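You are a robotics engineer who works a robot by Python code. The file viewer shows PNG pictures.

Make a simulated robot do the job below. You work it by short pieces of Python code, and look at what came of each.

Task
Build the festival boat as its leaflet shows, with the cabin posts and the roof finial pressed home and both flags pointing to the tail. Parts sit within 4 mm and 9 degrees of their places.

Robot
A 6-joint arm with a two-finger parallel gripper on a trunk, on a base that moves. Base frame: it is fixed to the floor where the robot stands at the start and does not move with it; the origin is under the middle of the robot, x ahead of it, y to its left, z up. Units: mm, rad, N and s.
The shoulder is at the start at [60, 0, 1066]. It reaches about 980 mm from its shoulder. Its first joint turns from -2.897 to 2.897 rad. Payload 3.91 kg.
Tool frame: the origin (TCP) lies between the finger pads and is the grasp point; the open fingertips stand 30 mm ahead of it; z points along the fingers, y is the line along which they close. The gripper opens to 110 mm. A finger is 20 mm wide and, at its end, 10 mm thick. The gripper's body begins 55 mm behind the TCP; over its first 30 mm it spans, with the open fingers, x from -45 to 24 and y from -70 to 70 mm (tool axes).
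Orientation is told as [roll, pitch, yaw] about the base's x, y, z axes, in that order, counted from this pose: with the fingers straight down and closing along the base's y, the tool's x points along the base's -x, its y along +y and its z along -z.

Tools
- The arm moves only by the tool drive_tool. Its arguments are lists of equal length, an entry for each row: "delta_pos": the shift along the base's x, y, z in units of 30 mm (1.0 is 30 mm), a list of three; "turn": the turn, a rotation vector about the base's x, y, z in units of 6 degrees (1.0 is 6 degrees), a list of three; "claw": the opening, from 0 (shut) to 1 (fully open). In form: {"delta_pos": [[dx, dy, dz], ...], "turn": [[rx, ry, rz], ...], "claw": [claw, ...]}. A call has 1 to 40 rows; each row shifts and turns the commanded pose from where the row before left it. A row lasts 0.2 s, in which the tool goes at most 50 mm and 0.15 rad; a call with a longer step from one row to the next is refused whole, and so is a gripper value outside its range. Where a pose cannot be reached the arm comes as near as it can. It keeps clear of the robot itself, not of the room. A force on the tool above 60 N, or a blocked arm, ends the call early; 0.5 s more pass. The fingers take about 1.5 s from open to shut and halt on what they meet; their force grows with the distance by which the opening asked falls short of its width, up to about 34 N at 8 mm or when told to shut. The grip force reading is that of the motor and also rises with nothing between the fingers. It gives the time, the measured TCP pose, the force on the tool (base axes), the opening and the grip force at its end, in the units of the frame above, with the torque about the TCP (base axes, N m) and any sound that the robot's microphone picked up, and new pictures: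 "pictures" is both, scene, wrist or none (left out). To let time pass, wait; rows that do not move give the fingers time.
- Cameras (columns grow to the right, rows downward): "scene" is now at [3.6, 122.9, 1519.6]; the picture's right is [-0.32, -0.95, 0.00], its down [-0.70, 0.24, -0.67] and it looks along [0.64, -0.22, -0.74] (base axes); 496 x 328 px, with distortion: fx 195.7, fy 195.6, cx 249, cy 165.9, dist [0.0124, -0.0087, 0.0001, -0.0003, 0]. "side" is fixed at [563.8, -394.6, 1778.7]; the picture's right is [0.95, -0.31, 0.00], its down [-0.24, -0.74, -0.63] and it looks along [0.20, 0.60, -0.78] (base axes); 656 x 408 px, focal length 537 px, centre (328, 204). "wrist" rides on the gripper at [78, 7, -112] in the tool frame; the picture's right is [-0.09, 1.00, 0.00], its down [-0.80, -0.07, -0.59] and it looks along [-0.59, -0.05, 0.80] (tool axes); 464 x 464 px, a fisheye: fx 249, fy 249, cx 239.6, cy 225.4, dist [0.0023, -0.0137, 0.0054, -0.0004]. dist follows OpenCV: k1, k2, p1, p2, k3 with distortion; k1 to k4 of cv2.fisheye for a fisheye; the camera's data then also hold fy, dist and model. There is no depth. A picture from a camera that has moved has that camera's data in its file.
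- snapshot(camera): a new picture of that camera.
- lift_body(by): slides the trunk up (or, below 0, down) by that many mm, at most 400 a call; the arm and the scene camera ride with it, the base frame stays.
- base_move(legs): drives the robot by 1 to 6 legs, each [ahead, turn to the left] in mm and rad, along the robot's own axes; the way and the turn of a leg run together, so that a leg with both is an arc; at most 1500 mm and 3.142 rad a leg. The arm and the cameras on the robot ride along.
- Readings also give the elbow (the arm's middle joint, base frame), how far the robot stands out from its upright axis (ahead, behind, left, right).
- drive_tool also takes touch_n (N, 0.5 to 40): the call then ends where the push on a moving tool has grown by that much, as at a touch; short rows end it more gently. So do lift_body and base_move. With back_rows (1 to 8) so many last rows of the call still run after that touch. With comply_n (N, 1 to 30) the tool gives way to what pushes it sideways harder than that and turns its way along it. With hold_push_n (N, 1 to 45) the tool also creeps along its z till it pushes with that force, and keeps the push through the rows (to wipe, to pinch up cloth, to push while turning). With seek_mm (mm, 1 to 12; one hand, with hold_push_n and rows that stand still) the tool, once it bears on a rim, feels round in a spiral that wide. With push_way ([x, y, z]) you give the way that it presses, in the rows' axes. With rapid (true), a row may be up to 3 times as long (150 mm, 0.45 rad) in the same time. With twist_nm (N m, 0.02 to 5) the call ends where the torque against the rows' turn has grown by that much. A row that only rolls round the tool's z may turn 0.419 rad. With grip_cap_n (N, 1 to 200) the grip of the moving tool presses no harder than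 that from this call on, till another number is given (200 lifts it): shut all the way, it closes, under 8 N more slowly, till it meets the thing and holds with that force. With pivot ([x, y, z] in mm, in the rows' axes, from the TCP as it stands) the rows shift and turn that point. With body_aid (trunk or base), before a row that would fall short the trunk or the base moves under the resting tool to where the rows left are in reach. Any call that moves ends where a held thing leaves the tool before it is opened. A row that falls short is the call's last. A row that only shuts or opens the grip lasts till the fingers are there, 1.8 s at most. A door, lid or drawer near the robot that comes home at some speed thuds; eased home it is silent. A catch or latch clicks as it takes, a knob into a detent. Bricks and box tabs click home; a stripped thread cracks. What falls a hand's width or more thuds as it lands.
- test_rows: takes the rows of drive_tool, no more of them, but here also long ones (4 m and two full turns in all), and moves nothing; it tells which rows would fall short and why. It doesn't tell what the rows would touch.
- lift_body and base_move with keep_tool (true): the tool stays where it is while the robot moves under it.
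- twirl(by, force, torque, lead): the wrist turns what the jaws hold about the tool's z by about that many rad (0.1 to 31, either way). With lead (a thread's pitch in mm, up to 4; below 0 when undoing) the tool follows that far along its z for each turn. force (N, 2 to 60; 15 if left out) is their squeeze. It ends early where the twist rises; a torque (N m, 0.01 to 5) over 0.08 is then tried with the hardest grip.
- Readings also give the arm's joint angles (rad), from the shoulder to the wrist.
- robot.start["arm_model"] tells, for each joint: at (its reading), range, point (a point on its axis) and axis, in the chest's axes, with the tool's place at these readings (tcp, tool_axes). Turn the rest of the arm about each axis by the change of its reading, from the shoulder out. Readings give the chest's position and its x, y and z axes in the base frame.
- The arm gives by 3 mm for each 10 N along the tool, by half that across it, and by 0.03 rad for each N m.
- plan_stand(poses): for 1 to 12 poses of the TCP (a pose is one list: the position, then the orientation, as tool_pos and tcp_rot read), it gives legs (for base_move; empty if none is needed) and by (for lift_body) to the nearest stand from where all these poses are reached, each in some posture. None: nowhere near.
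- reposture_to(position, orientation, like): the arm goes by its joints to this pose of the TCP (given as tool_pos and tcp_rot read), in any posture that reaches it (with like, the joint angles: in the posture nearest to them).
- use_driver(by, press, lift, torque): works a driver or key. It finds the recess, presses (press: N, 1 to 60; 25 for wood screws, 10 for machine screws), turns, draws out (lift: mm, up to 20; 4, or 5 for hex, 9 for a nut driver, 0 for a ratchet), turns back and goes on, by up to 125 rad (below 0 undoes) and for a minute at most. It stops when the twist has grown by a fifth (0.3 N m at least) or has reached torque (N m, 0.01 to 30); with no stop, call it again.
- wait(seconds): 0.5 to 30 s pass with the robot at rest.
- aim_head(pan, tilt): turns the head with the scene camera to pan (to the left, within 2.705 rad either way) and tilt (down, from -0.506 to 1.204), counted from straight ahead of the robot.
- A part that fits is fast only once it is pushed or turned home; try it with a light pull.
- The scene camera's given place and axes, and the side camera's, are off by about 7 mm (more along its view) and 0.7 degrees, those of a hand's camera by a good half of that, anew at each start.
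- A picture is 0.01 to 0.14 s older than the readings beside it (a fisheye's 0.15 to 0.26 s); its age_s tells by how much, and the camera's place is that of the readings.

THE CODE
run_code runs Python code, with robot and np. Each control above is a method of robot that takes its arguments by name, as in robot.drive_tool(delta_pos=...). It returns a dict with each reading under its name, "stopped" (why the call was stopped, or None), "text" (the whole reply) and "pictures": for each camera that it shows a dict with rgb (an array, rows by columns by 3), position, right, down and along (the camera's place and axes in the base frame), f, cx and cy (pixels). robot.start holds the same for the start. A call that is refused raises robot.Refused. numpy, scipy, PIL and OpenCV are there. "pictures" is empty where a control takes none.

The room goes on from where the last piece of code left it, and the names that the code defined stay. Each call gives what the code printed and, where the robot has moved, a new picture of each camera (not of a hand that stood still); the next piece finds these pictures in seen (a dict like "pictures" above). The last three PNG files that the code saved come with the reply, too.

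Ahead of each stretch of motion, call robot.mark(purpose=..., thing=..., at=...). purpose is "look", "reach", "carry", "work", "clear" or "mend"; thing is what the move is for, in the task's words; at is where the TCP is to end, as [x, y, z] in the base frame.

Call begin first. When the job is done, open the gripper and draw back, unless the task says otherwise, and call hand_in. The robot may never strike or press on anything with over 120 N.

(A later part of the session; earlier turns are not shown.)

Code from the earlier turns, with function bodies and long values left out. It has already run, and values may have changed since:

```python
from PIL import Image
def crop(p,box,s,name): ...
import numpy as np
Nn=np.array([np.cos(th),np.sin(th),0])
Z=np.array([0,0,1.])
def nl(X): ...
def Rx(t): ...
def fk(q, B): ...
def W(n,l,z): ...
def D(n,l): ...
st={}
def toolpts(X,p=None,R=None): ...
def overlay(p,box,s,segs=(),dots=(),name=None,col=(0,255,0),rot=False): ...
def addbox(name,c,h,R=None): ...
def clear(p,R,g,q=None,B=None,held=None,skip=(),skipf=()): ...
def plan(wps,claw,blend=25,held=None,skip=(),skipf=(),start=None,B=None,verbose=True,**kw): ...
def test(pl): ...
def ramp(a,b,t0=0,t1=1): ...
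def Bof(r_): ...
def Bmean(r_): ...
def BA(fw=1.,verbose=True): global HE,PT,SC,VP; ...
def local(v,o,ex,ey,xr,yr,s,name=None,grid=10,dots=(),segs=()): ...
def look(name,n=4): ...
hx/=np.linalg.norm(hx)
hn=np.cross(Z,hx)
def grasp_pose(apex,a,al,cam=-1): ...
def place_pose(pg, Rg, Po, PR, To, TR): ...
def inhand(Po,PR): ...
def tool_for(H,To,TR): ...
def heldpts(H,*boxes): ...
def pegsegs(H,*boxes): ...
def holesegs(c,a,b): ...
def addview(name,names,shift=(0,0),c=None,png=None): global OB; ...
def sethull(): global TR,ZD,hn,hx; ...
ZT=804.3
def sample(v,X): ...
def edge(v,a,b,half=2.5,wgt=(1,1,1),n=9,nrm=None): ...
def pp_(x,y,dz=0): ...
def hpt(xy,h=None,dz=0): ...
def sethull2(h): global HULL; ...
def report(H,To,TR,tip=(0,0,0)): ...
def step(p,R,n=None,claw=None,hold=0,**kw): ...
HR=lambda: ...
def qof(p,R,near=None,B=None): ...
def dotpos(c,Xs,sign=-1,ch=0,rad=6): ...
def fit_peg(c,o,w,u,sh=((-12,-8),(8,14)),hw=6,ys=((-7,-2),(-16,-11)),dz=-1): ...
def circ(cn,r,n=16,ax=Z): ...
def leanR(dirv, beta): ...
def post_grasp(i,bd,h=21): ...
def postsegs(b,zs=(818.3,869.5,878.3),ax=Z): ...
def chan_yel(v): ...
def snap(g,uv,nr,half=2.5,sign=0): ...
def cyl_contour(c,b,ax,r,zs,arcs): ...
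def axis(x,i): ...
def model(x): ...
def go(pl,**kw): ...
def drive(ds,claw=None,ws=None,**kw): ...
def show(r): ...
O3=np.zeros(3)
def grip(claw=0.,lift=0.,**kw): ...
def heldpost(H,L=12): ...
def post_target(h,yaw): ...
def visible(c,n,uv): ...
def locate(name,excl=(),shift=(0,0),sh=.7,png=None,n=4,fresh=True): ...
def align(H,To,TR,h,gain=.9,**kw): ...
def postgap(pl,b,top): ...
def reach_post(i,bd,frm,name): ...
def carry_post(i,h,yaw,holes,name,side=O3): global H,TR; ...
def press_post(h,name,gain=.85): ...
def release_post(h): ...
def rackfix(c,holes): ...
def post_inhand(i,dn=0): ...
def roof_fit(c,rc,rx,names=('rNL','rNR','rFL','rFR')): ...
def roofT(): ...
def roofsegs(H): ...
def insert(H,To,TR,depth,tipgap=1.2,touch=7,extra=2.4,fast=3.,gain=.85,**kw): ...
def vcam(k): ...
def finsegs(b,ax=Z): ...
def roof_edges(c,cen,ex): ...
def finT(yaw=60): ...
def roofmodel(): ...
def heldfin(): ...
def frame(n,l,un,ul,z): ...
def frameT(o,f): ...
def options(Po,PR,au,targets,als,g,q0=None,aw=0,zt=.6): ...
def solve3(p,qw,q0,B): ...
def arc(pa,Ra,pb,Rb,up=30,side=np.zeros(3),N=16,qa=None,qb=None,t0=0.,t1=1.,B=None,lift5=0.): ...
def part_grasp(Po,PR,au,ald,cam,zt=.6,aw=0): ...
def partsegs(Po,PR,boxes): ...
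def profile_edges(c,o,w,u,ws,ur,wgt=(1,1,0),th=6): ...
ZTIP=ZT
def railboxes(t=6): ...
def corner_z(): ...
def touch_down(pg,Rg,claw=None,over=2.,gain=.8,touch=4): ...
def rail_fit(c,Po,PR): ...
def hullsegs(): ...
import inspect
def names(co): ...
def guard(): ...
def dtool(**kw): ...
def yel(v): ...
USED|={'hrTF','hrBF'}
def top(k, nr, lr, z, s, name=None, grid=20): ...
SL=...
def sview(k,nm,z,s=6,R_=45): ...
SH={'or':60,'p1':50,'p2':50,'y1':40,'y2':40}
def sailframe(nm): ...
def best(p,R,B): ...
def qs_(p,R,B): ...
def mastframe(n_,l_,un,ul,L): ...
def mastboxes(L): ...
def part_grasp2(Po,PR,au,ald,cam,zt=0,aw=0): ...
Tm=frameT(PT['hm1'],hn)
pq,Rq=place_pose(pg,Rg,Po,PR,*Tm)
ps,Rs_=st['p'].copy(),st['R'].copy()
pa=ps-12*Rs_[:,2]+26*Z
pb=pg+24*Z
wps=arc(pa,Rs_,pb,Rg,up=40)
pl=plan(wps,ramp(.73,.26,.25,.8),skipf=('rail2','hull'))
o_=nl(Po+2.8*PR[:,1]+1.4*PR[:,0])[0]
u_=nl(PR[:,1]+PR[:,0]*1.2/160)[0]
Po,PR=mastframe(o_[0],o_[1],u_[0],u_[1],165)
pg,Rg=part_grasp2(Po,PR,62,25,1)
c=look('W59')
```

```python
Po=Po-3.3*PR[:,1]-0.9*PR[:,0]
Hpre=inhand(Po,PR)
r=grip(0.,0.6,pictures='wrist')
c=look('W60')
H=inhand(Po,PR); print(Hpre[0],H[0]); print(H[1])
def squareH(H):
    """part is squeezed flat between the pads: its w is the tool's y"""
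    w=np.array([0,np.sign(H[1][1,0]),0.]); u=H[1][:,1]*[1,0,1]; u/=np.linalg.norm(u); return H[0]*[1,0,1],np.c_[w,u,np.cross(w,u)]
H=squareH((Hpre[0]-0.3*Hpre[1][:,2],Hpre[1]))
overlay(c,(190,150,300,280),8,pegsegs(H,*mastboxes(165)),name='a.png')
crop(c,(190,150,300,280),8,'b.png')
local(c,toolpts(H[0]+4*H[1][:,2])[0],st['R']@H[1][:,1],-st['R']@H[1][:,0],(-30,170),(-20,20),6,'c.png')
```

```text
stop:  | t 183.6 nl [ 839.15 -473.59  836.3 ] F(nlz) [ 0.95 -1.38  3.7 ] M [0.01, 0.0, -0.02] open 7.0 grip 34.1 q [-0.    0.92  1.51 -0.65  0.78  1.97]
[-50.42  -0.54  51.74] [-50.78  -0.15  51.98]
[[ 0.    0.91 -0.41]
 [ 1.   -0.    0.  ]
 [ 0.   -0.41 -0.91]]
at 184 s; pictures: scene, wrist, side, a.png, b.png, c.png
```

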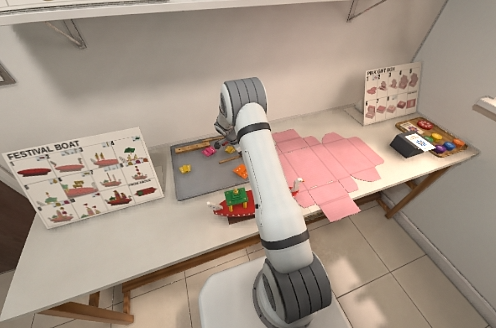

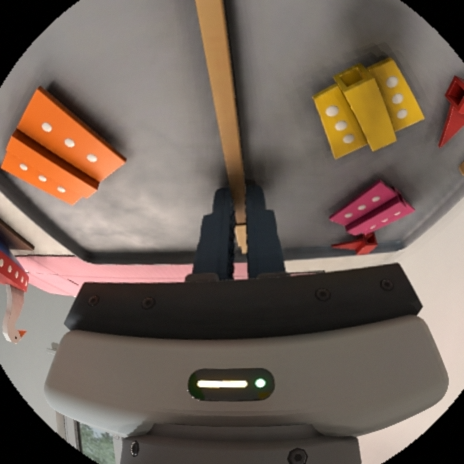

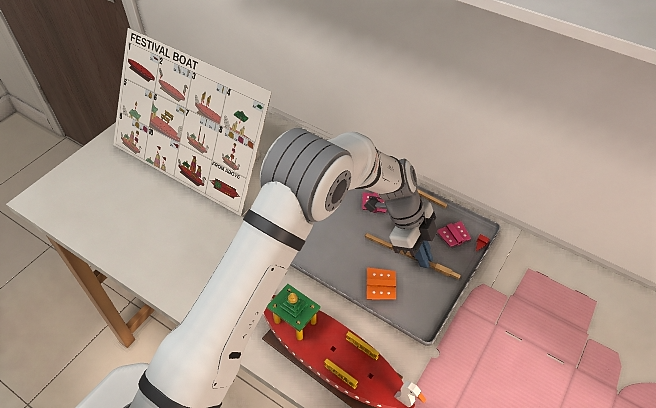

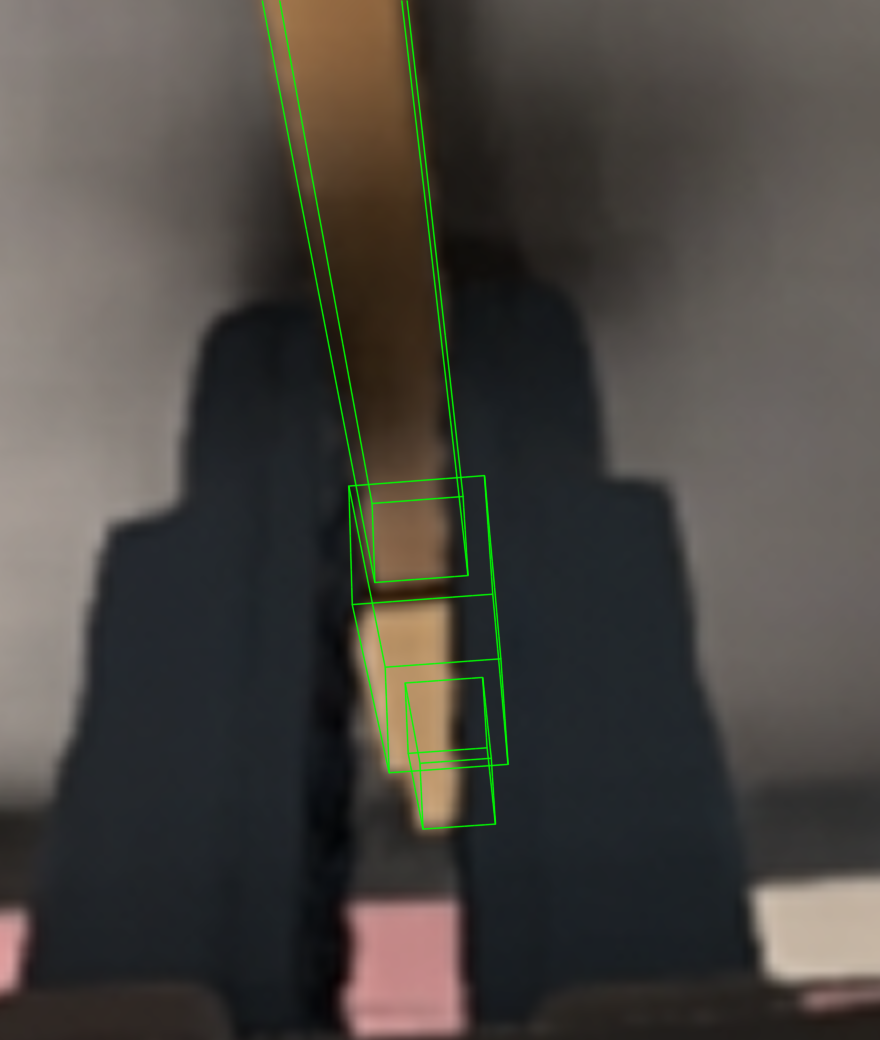

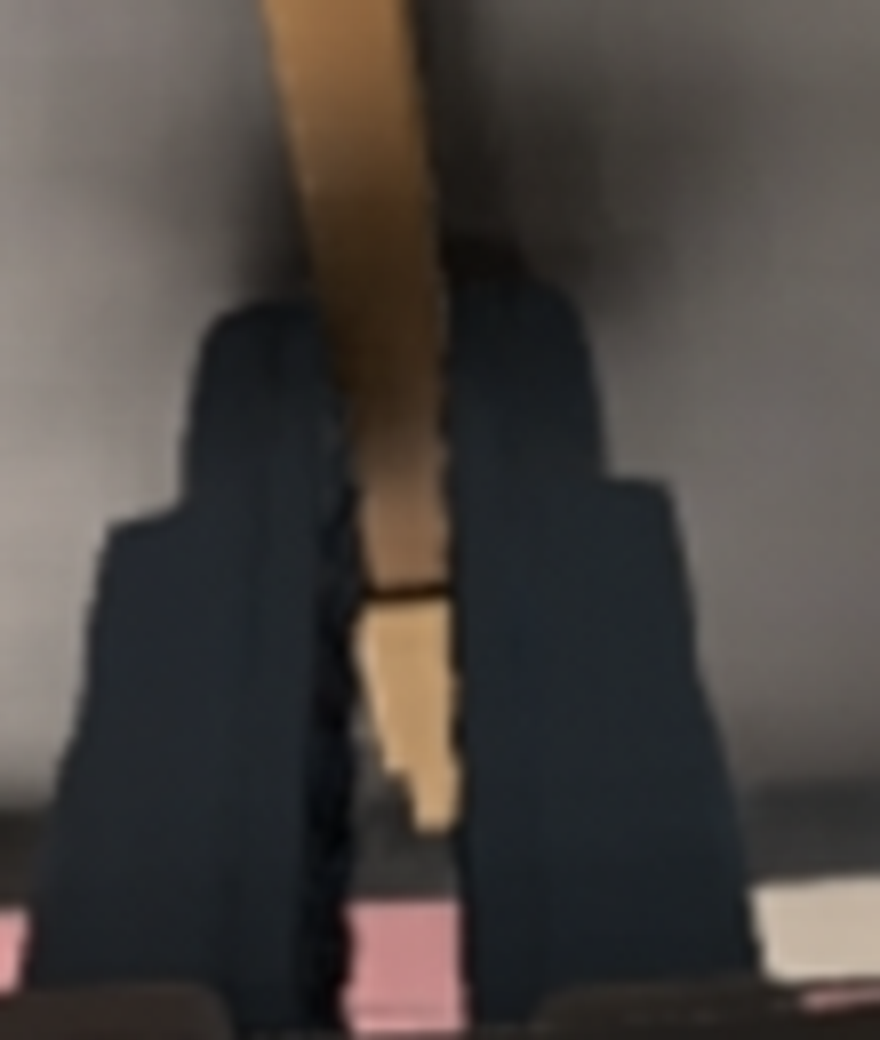

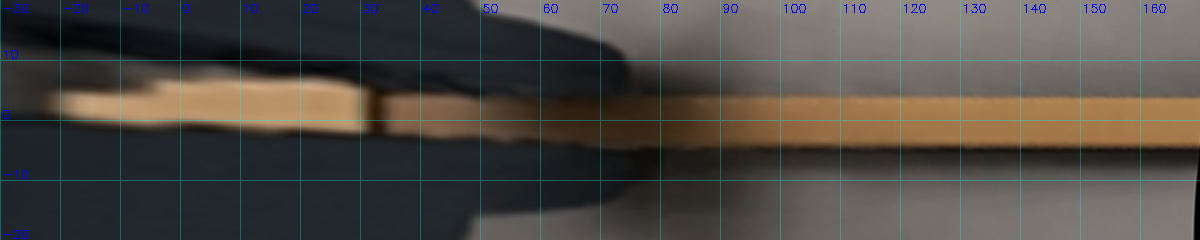

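```python
To,TR=frameT(PT['hm1'],hn)
pq,Rq=tool_for(H,To+(20+6)*Z,TR)
held=heldpts(H,*mastboxes(165))
pa=st['p']+30*Z
wps=arc(pa,st['R'],pq+30*Z,Rq,up=45)+[(pq,Rq)]
pl=plan(wps,0.,held=held,blend=15)
test(pl); print(pl['clear'][:10])
# held part against the arm's own links
def selfd(pl,held):
    out=[]
    for p,R,q in zip(pl['P'],pl['R'],pl['qs']):
        _,_,el,w=fk(q,st['B']); X=held@R.T+p; L=np.linspace(el,w,12)
        out.append(np.linalg.norm(X[:,None]-L[None],axis=2).min())
    return np.round(min(out))
print(selfd(pl,held))
```

```text
rows 22 joint margin 0.26 min|q5| 0.78 q end [ 0.12  0.79  1.78 -0.07  1.71 -0.04] clear [(6.0, ('held', 'hull'), 22), (8.3, ('held', 'table'), 1), (8.5, ('held', 'rimR'), 1), (9.3, ('fing', 'table'), 1)]
every row is in reach
[(6.0, ('held', 'hull'), 22), (8.3, ('held', 'table'), 1), (8.5, ('held', 'rimR'), 1), (9.3, ('fing', 'table'), 1), (16.0, ('held', 'rail2'), 18), (22.4, ('held', 'rail1'), 22), (28.6, ('held', 'y2'), 1), (36.0, ('fing', 'cabin'), 22), (43.3, ('held', 'or'), 3), (45.1, ('held', 'cabin'), 20)]
128.0
at 184 s; pictures: scene, wrist, side
```

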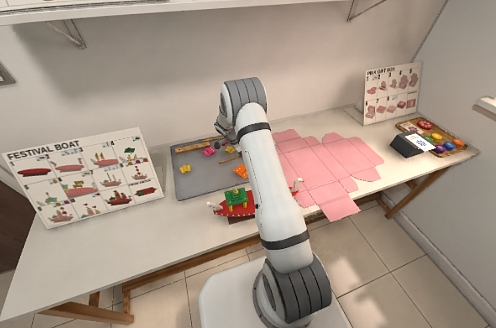

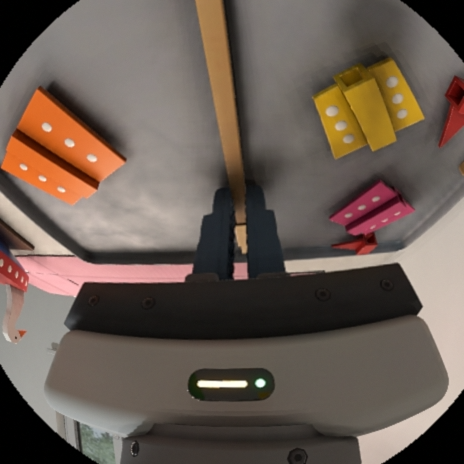

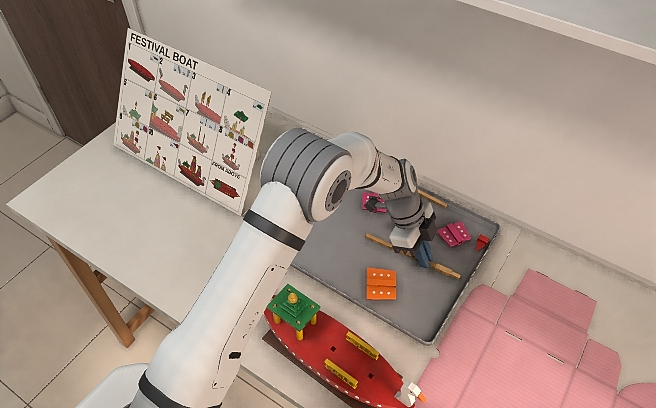

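```python
robot.mark(purpose='carry',thing='long mast',at=tool_for(H,To,TR)[0].tolist())
r=go(pl)
c=look('W61')
report(H,To,TR,(0,-20,0))
segs=pegsegs(H,*mastboxes(165))
for k in('hm1','hm2'): segs+=holesegs(PT[k],4.2,4.2)
for s_ in(-33,33): segs+=partsegs(*frameT(hpt((46,s_)),hn),railboxes(7)[1:2])
overlay(c,(110,160,300,290),6,segs,name='a.png'); crop(c,(110,160,300,290),6,'b.png')
local(c,toolpts(H[0]+4*H[1][:,2])[0],st['R']@H[1][:,1],-st['R']@H[1][:,0],(-30,170),(-20,20),6,'c.png')
```

```text
stop:  | t 188.3 nl [ 573.78 -439.09  942.03] F(nlz) [-0.19 -0.24 -0.2 ] M [-0.01, -0.01, 0.01] open 7.0 grip 34.3 q [ 0.12  0.79  1.78 -0.07  1.71 -0.04]
   off target nlz [-0.99 -0.32 -1.06] deg 0.23
tip - target (along, across, up): 0.68 -0.91 4.93  tilt deg about (along, across, up): -0.09 -0.04 -0.15
at 188 s; pictures: scene, wrist, side, a.png, b.png, c.png
```

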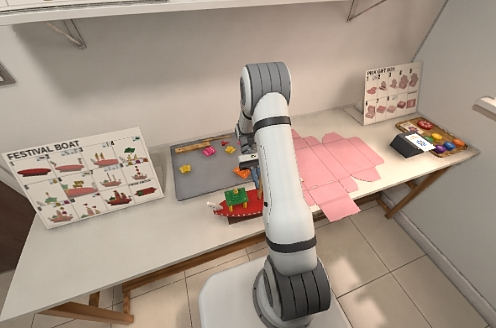

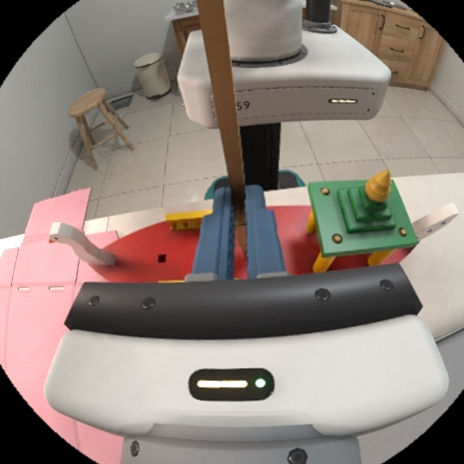

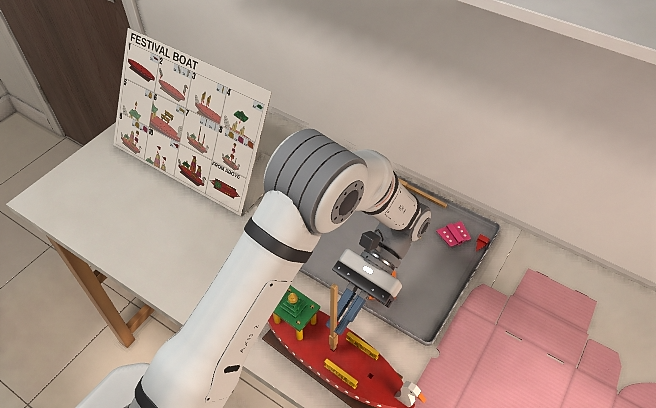

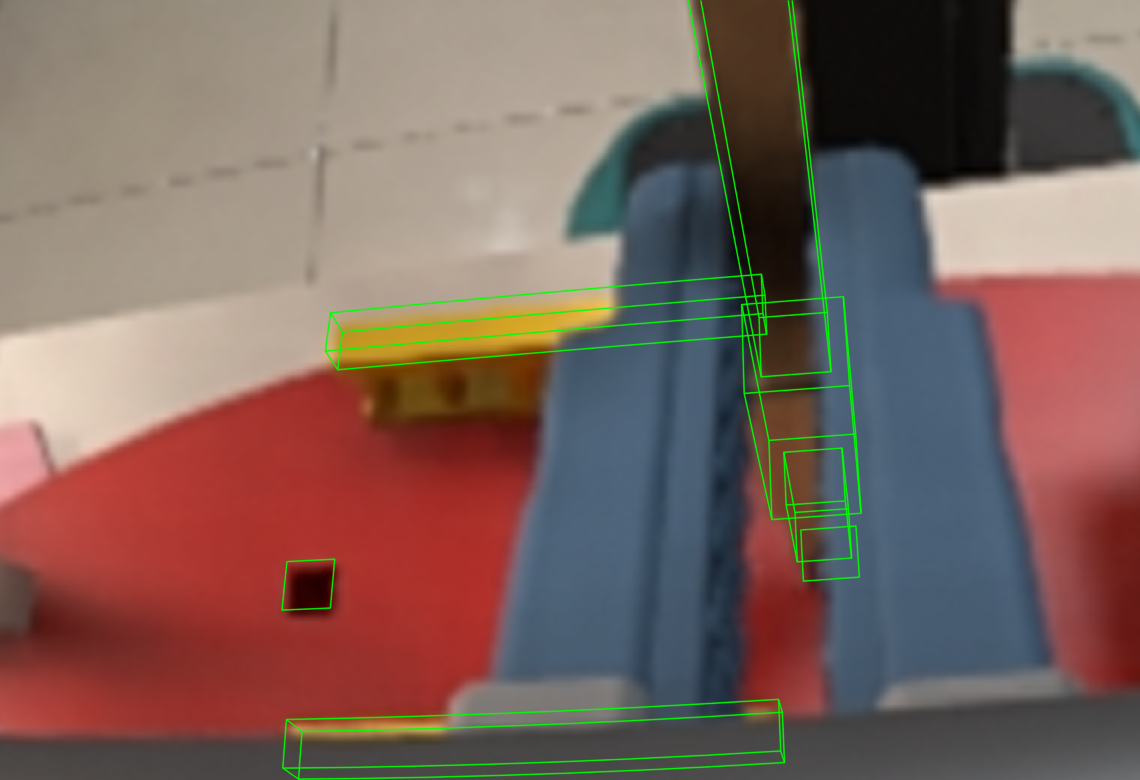

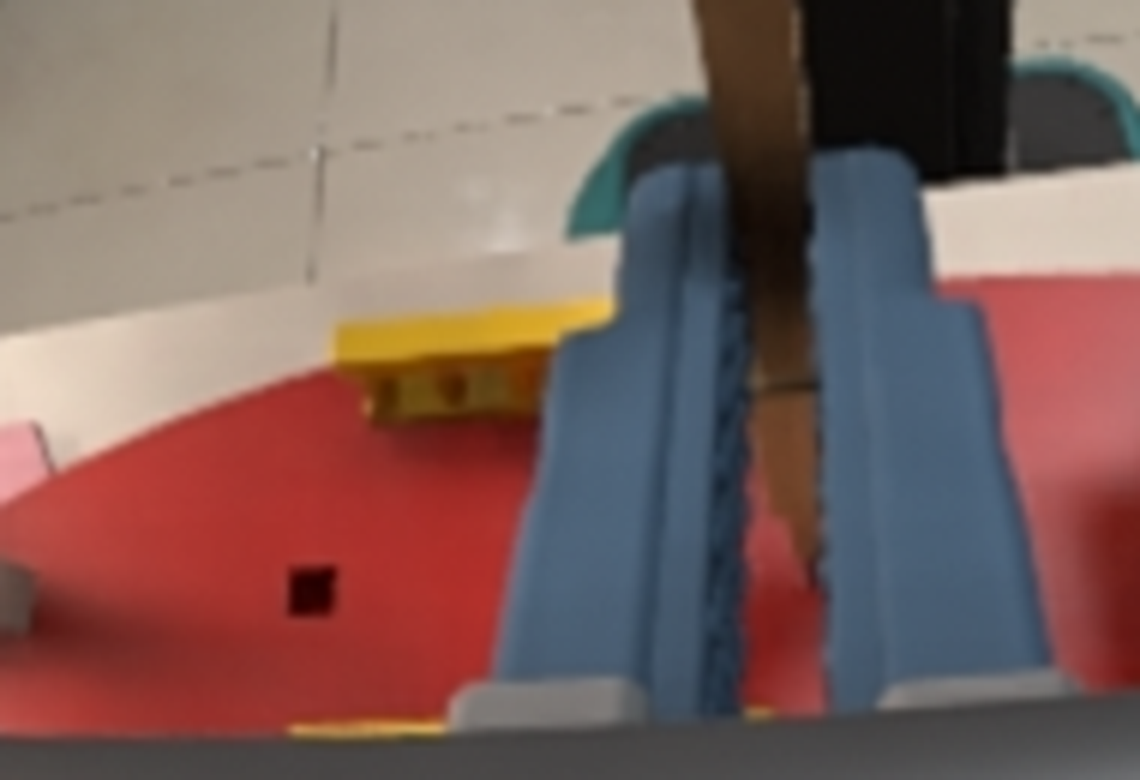

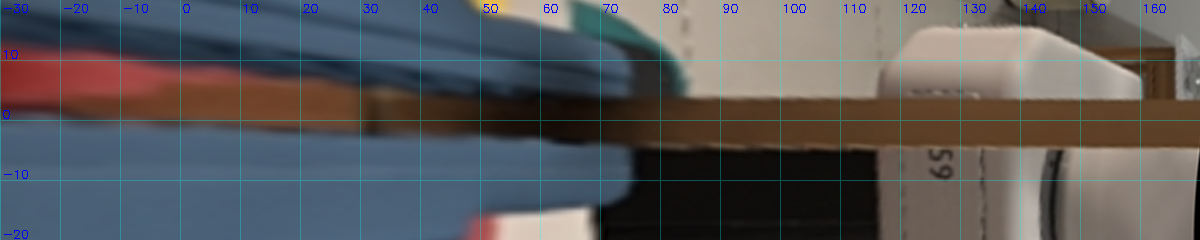

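```python
c=locate('W61',excl=('hm1',),fresh=False,sh=1.5)
To,TR=frameT(PT['hm1'],hn)
report(H,To,TR,(0,-20,0))
r=insert(H,To,TR,20,touch=7)
c=look('W62'); crop(c,(110,160,300,290),5,'b.png')
```

```text
locate: tool d [-0.06 -0.04  0.05] hull d [0.94 0.63] 0.20 deg res {'hm2': 0.01}
tip - target (along, across, up): 1.41 -1.90 4.98  tilt deg about (along, across, up): -0.09 -0.04 -0.35
stop: stopped in row 16: the force on the tool changed by as much  | t 191.9 nl [ 575.51 -438.18  917.18] F(nlz) [-0.74  0.2   1.8 ] M [-0.08, 0.03, 0.02] open 7.0 grip 34.0 q [ 0.11  0.85  1.77 -0.07  1.67 -0.04]
tip - target (along, across, up): 0.40 -0.53 0.22  tilt deg about (along, across, up): -0.27 -0.08 0.34
at 192 s; pictures: scene, wrist, side, b.png
```

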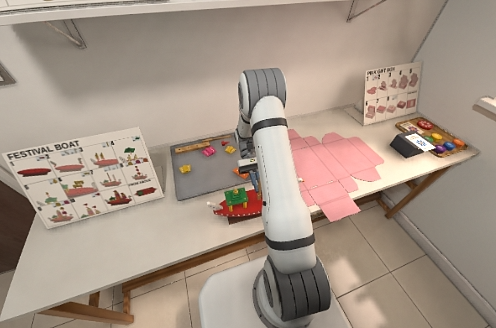

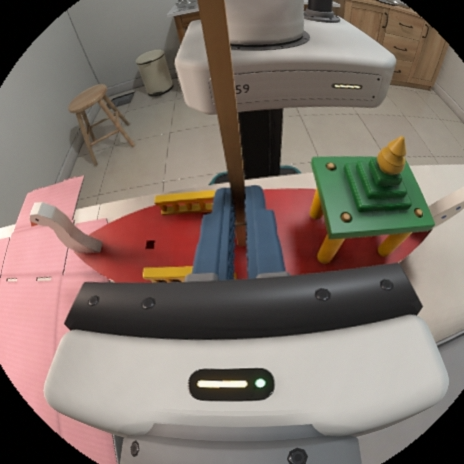

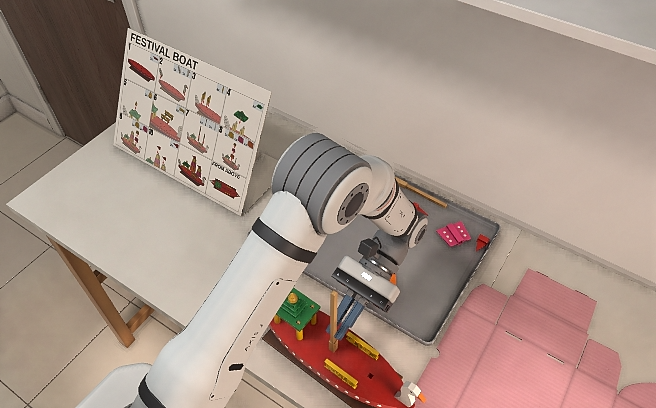

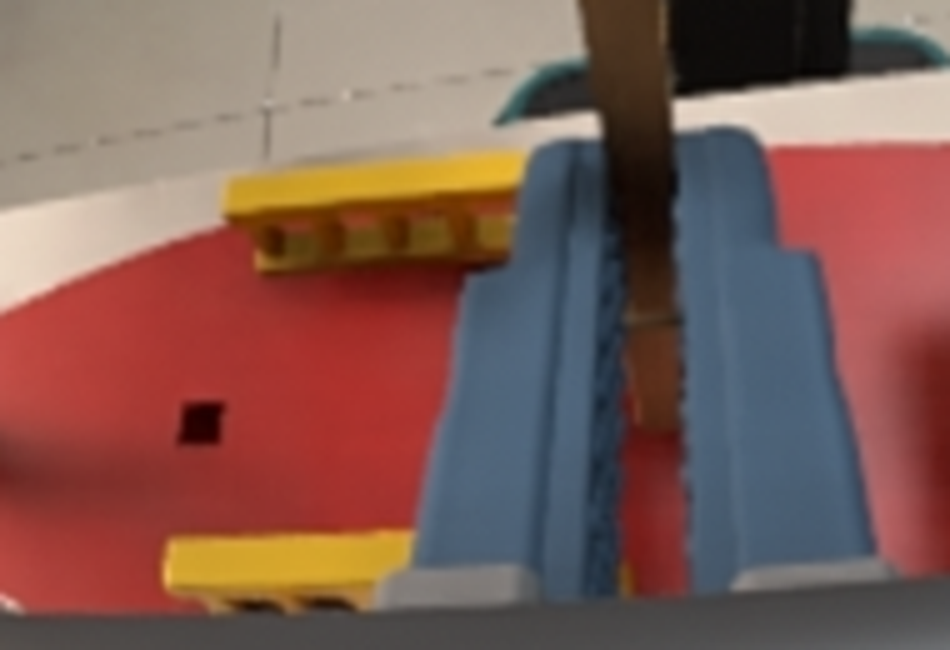

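```python
USED|={'hm1'}
addbox('mast1',PT['hm1']+100*Z,(6,6,100),np.c_[hx,hn,Z])
rows=[]
for k in('W31','W28','W58'):
    rows.append(np.hstack([top(k,(925,985),(-445,-370),z_,8,grid=10) for z_ in(812.8,818.3)]))
Image.fromarray(np.vstack(rows)).save('a.png')
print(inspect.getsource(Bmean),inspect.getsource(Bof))
```

```text
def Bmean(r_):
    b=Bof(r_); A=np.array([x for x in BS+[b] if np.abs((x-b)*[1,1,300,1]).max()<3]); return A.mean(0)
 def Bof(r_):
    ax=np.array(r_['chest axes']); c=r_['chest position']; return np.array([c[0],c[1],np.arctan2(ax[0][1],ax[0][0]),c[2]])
at 192 s; pictures: a.png
```

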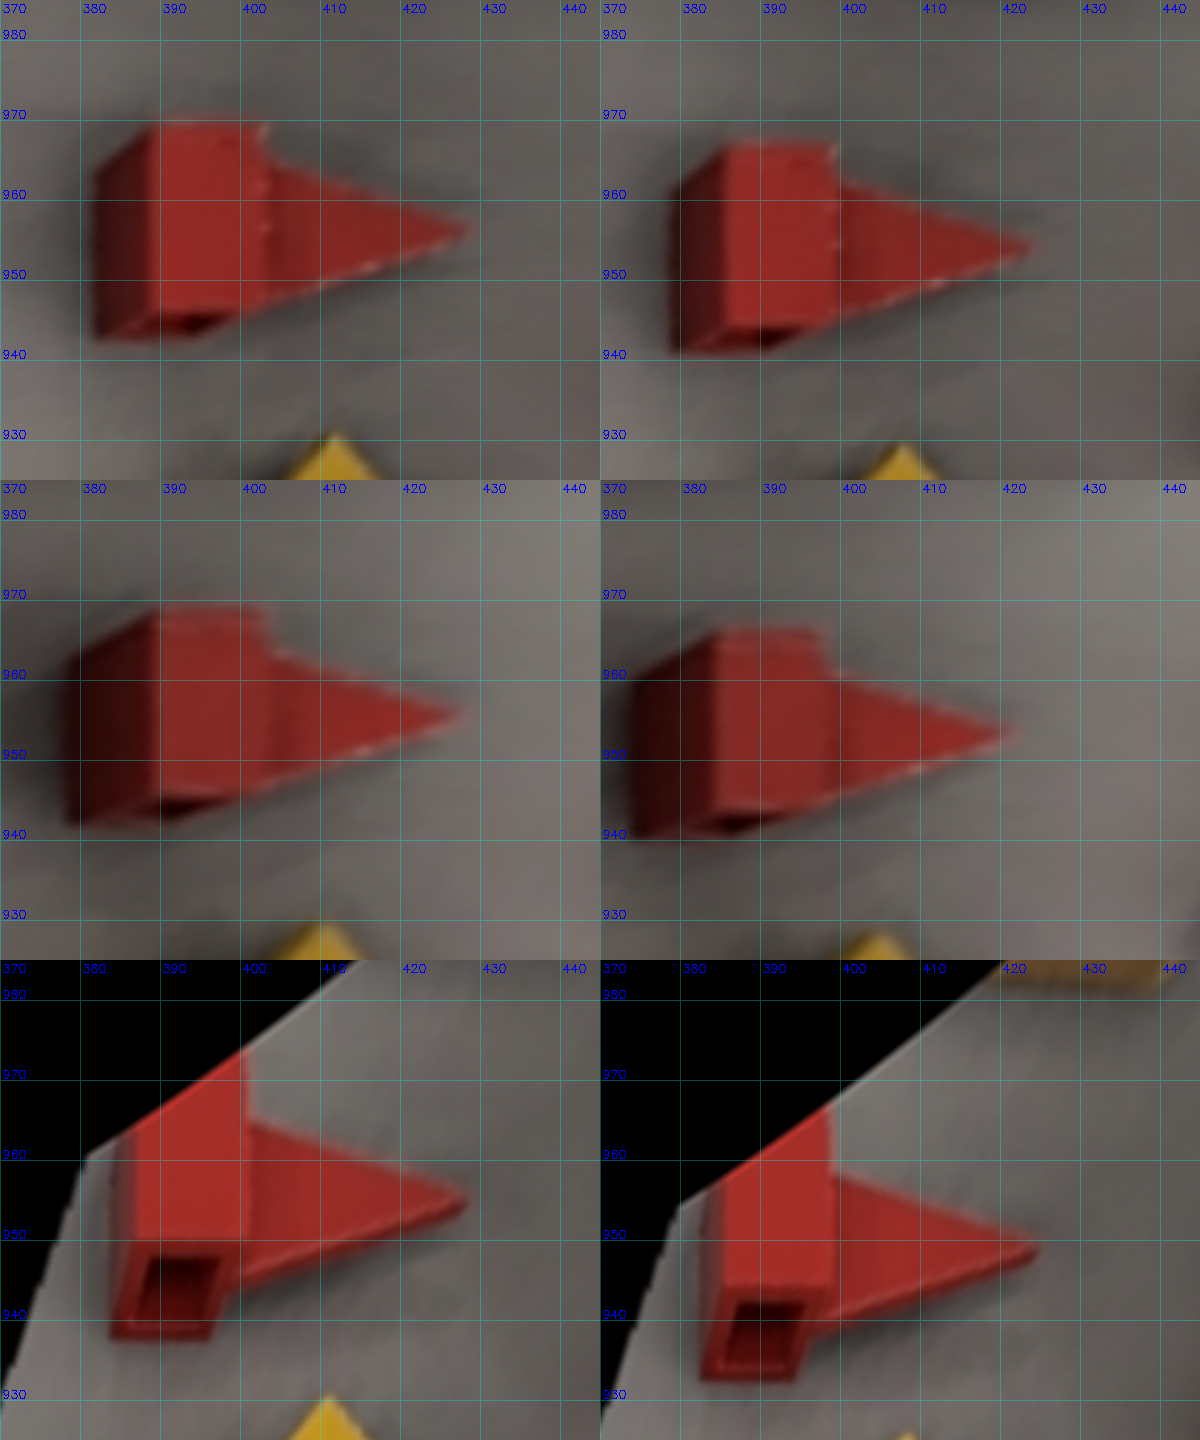

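```python
def flagframe(n_,l_,un,ul): return frame(n_,l_,un,ul,ZT+7)
F1=flagframe(944.3,-392.2,1,0)
addbox('flag1',F1[0]+11.3*F1[1][:,1],(7,11.3,7),F1[1])
MS=mastframe(1009.3,-310,-.033,-1,105)
ims=[overlay(vcam('W31'),(230,150,464,270),4,partsegs(*MS,mastboxes(105)))]
Image.fromarray(np.vstack(ims)).save('a.png')
ph,Rh=grasp_pose(W(1011.6,-438,810.0),-Nn,np.radians(38),1)
print(qof(ph,Rh),clear(ph,Rh,24,qof(ph,Rh),st['B'])[:5])
ps,Rs_=st['p'].copy(),st['R'].copy()
pa=ps-26*Rs_[:,2]; pb=ph+16*Z
wps=arc(pa,Rs_,pb,Rh,up=35,t0=.1)
pl=plan(wps,.22,start=(ps,Rs_,st['q'],.22)); test(pl); print(pl['clear'][:8]); print(pl['qs'][::3])
```

```text
[ 0.07  1.04  1.3   0.41  0.14 -0.48] [(0.2, 'fing', 'rimF'), (6.6, 'fing', 'table'), (18.4, 'fing', 'wall'), (32.7, 'fing', 'flag1'), (34.8, 'fing', 'p2')]
rows 18 joint margin 0.28 min|q5| 0.16 q end [ 0.07  1.02  1.31  0.36  0.16 -0.43] clear [(6.5, ('fing', 'mast1'), 1), (12.5, ('fing', 'rimF'), 18), (18.4, ('fing', 'wall'), 18), (21.1, ('fing', 'cabin'), 1)]
every row is in reach
[(6.5, ('fing', 'mast1'), 1), (12.5, ('fing', 'rimF'), 18), (18.4, ('fing', 'wall'), 18), (21.1, ('fing', 'cabin'), 1), (22.6, ('fing', 'table'), 18), (31.4, ('fing', 'flag1'), 15), (34.2, ('fing', 'rail2'), 1), (35.1, ('fing', 'p2'), 15)]
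[[ 0.11  0.85  1.76 -0.07  1.67 -0.04]
 [ 0.1   0.85  1.59 -0.06  1.71 -0.05]
 [ 0.11  0.78  1.54  0.01  1.46 -0.11]
 [ 0.12  0.75  1.51  0.09  1.14 -0.19]
 [ 0.12  0.79  1.48  0.2   0.76 -0.28]
 [ 0.09  0.93  1.39  0.31  0.34 -0.38]
 [ 0.07  1.02  1.31  0.36  0.16 -0.43]]
at 192 s; pictures: scene, wrist, side, a.png
```

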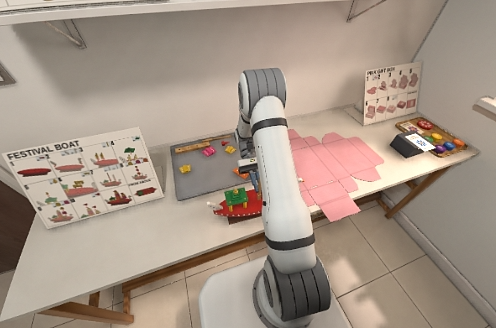

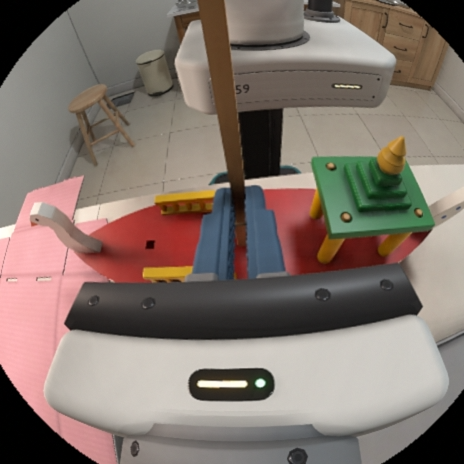

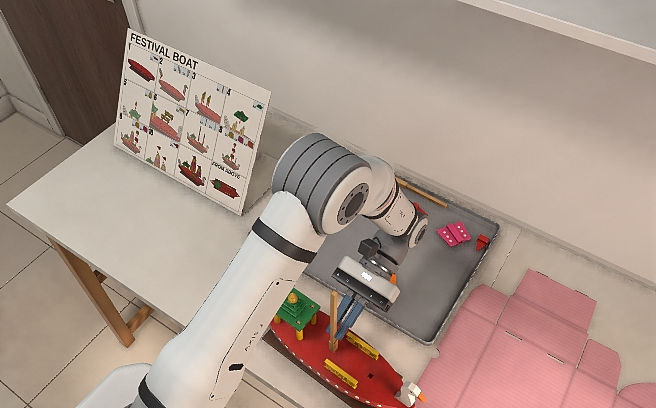

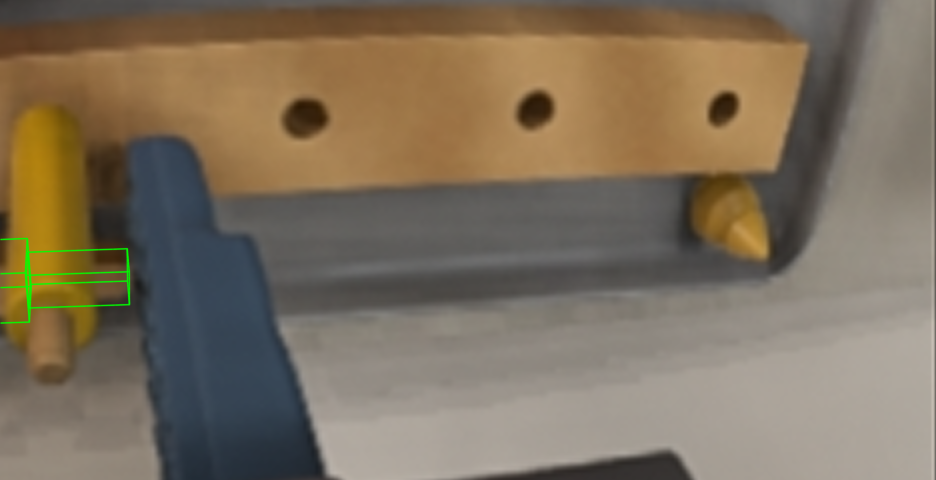

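```python
ph,Rh=grasp_pose(W(1011.3,-438,810.2),-Nn,np.radians(35),1)
pb=ph+14*Z
wps=arc(pa,Rs_,pb,Rh,up=35,t0=.1)
robot.mark(purpose='clear',thing='long mast',at=pa.tolist())
r=drive([O3],[0.2])
robot.mark(purpose='reach',thing='short mast',at=ph.tolist())
pl=plan(wps,.2)
assert pl['clear'][0][0]>3 and pl['margin']>.1
r=go(pl)
c=look('W63')
rim=[(W(1019,-480,815.3),W(1019,-280,815.3)),(W(1021.4,-480,815.1),W(1021.4,-280,815.1))]
overlay(c,(160,130,420,260),4.5,partsegs(*MS,mastboxes(105))+rim,name='a.png'); crop(c,(160,130,420,260),4.5,'b.png')
```

```text
stop:  | t 192.8 nl [ 575.68 -437.05  917.03] F(nlz) [-0.36  0.03  0.1 ] M [-0.01, -0.01, 0.02] open 21.9 grip 0.1 q [ 0.11  0.84  1.77 -0.07  1.66 -0.04]
    mean force: [-0.04, -0.54, 0.42]
rows 18 joint margin 0.28 min|q5| 0.24 q end [ 0.07  1.03  1.26  0.22  0.24 -0.29] clear [(4.9, ('fing', 'mast1'), 1), (11.1, ('fing', 'rimF'), 18), (18.1, ('fing', 'wall'), 18), (20.8, ('fing', 'table'), 18)]
stop:  | t 197.1 nl [1001.43 -437.58  853.71] F(nlz) [-0.69 -0.22  0.  ] M [0.0, 0.01, 0.04] open 21.9 grip 0.1 q [ 0.07  1.03  1.27  0.22  0.24 -0.3 ]
   off target nlz [-0.86  0.42 -0.8 ] deg 0.27
at 197 s; pictures: scene, wrist, side, a.png, b.png
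```

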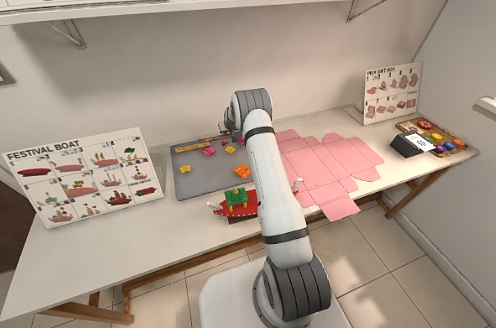

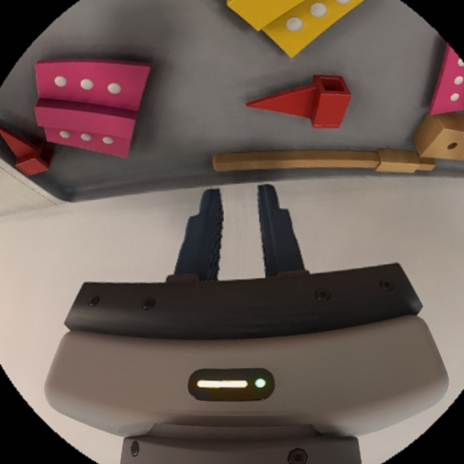

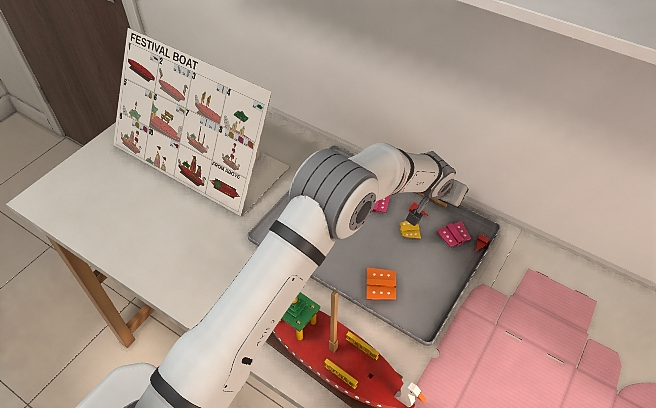

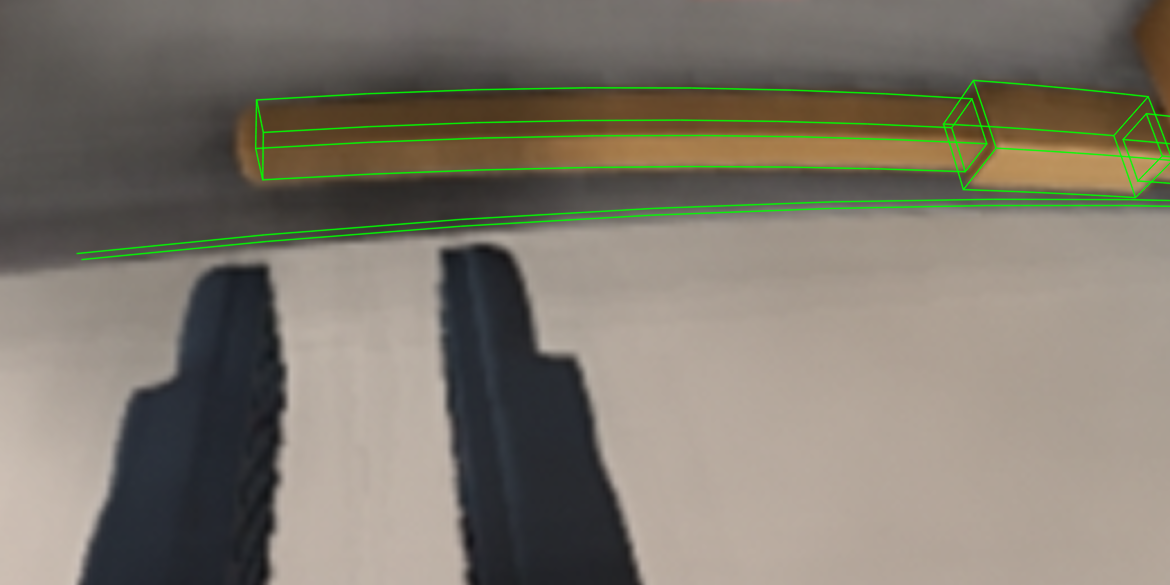

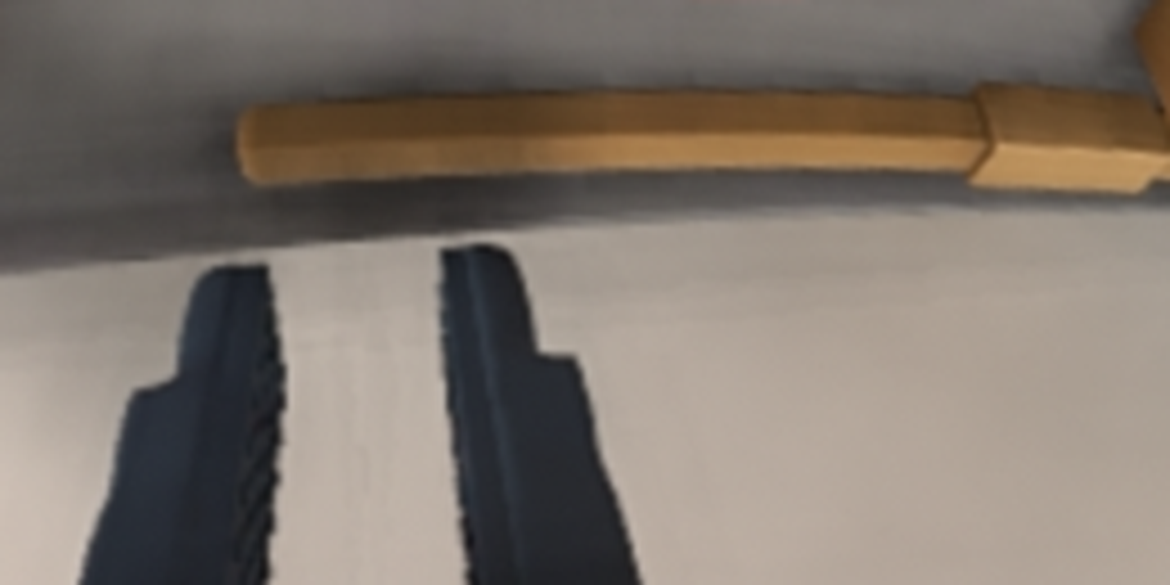

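```python
ph=ph+0.5*Nn
d=ph-st['p']; lat=d*[1,1,0]*.9; h=-d[2]-4.
ds=[(lat-h*Z)/3]*3+[-.7*Z]*7
r=drive(ds,touch_n=2.,pictures='wrist')
print('edge',nl(toolpts([[10,16,30],[10,-16,30]])))
c=look('W64'); overlay(c,(160,130,420,260),4.5,partsegs(*MS,mastboxes(108)),name='a.png')
```

```text
stop: stopped in row 10: the force on the tool changed by as much  | t 199.6 nl [1003.98 -438.47  841.81] F(nlz) [ 0.24 -0.83  0.9 ] M [0.0, 0.01, -0.01] open 22.0 grip 0.2 q [ 0.07  1.05  1.25  0.23  0.23 -0.3 ]
edge [[1012.97 -422.52  811.47]
 [1013.05 -454.52  811.55]]
at 200 s; pictures: scene, wrist, side, a.png
```

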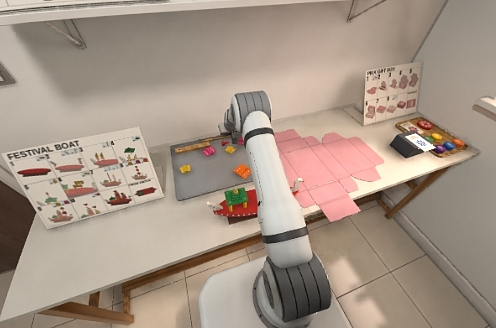

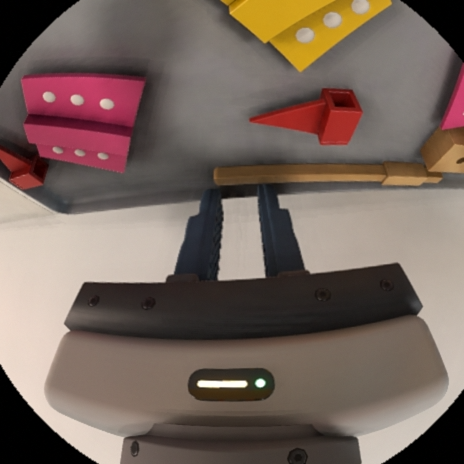

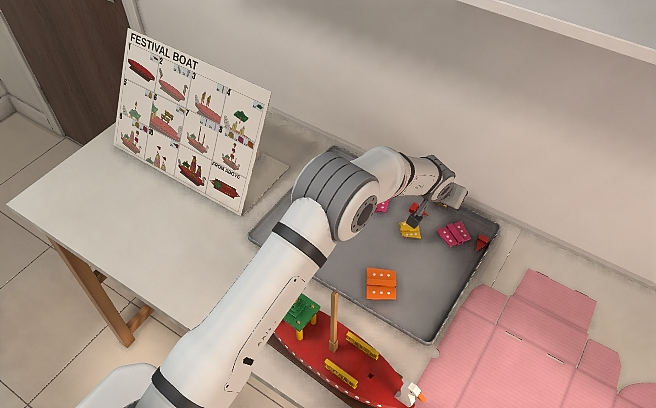

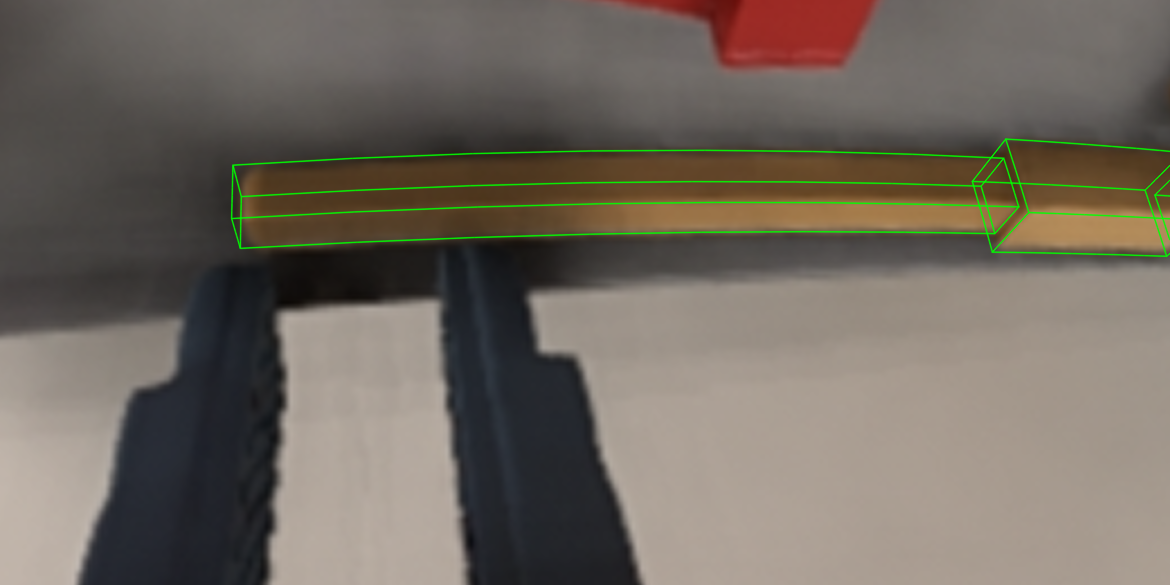

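```python
ds=[-1.6*Nn-1.0*Z,-2.5*Nn-1.2*Z,-3.5*Nn-.8*Z]+[-4.6*Nn]*5+[-3*Nn,-1.5*Nn]
robot.mark(purpose='work',thing='short mast',at=(st['p']+np.sum(ds,0)).tolist())
r=drive(ds,touch_n=5.,pictures='wrist')
print('edge',nl(toolpts([[10,16,30],[10,-16,30]])))
c=look('W65'); top(c,(930,1030),(-470,-270),812.8,5,'a.png',grid=10)
```

```text
stop:  | t 201.9 nl [ 968.5  -437.98  840.62] F(nlz) [ 0.39 -0.31  2.6 ] M [0.08, 0.03, -0.02] open 21.9 grip 0.2 q [ 0.08  0.98  1.42  0.42  0.14 -0.5 ]
edge [[ 977.55 -421.98  810.31]
 [ 977.65 -453.98  810.35]]
at 202 s; pictures: scene, wrist, side, a.png
```

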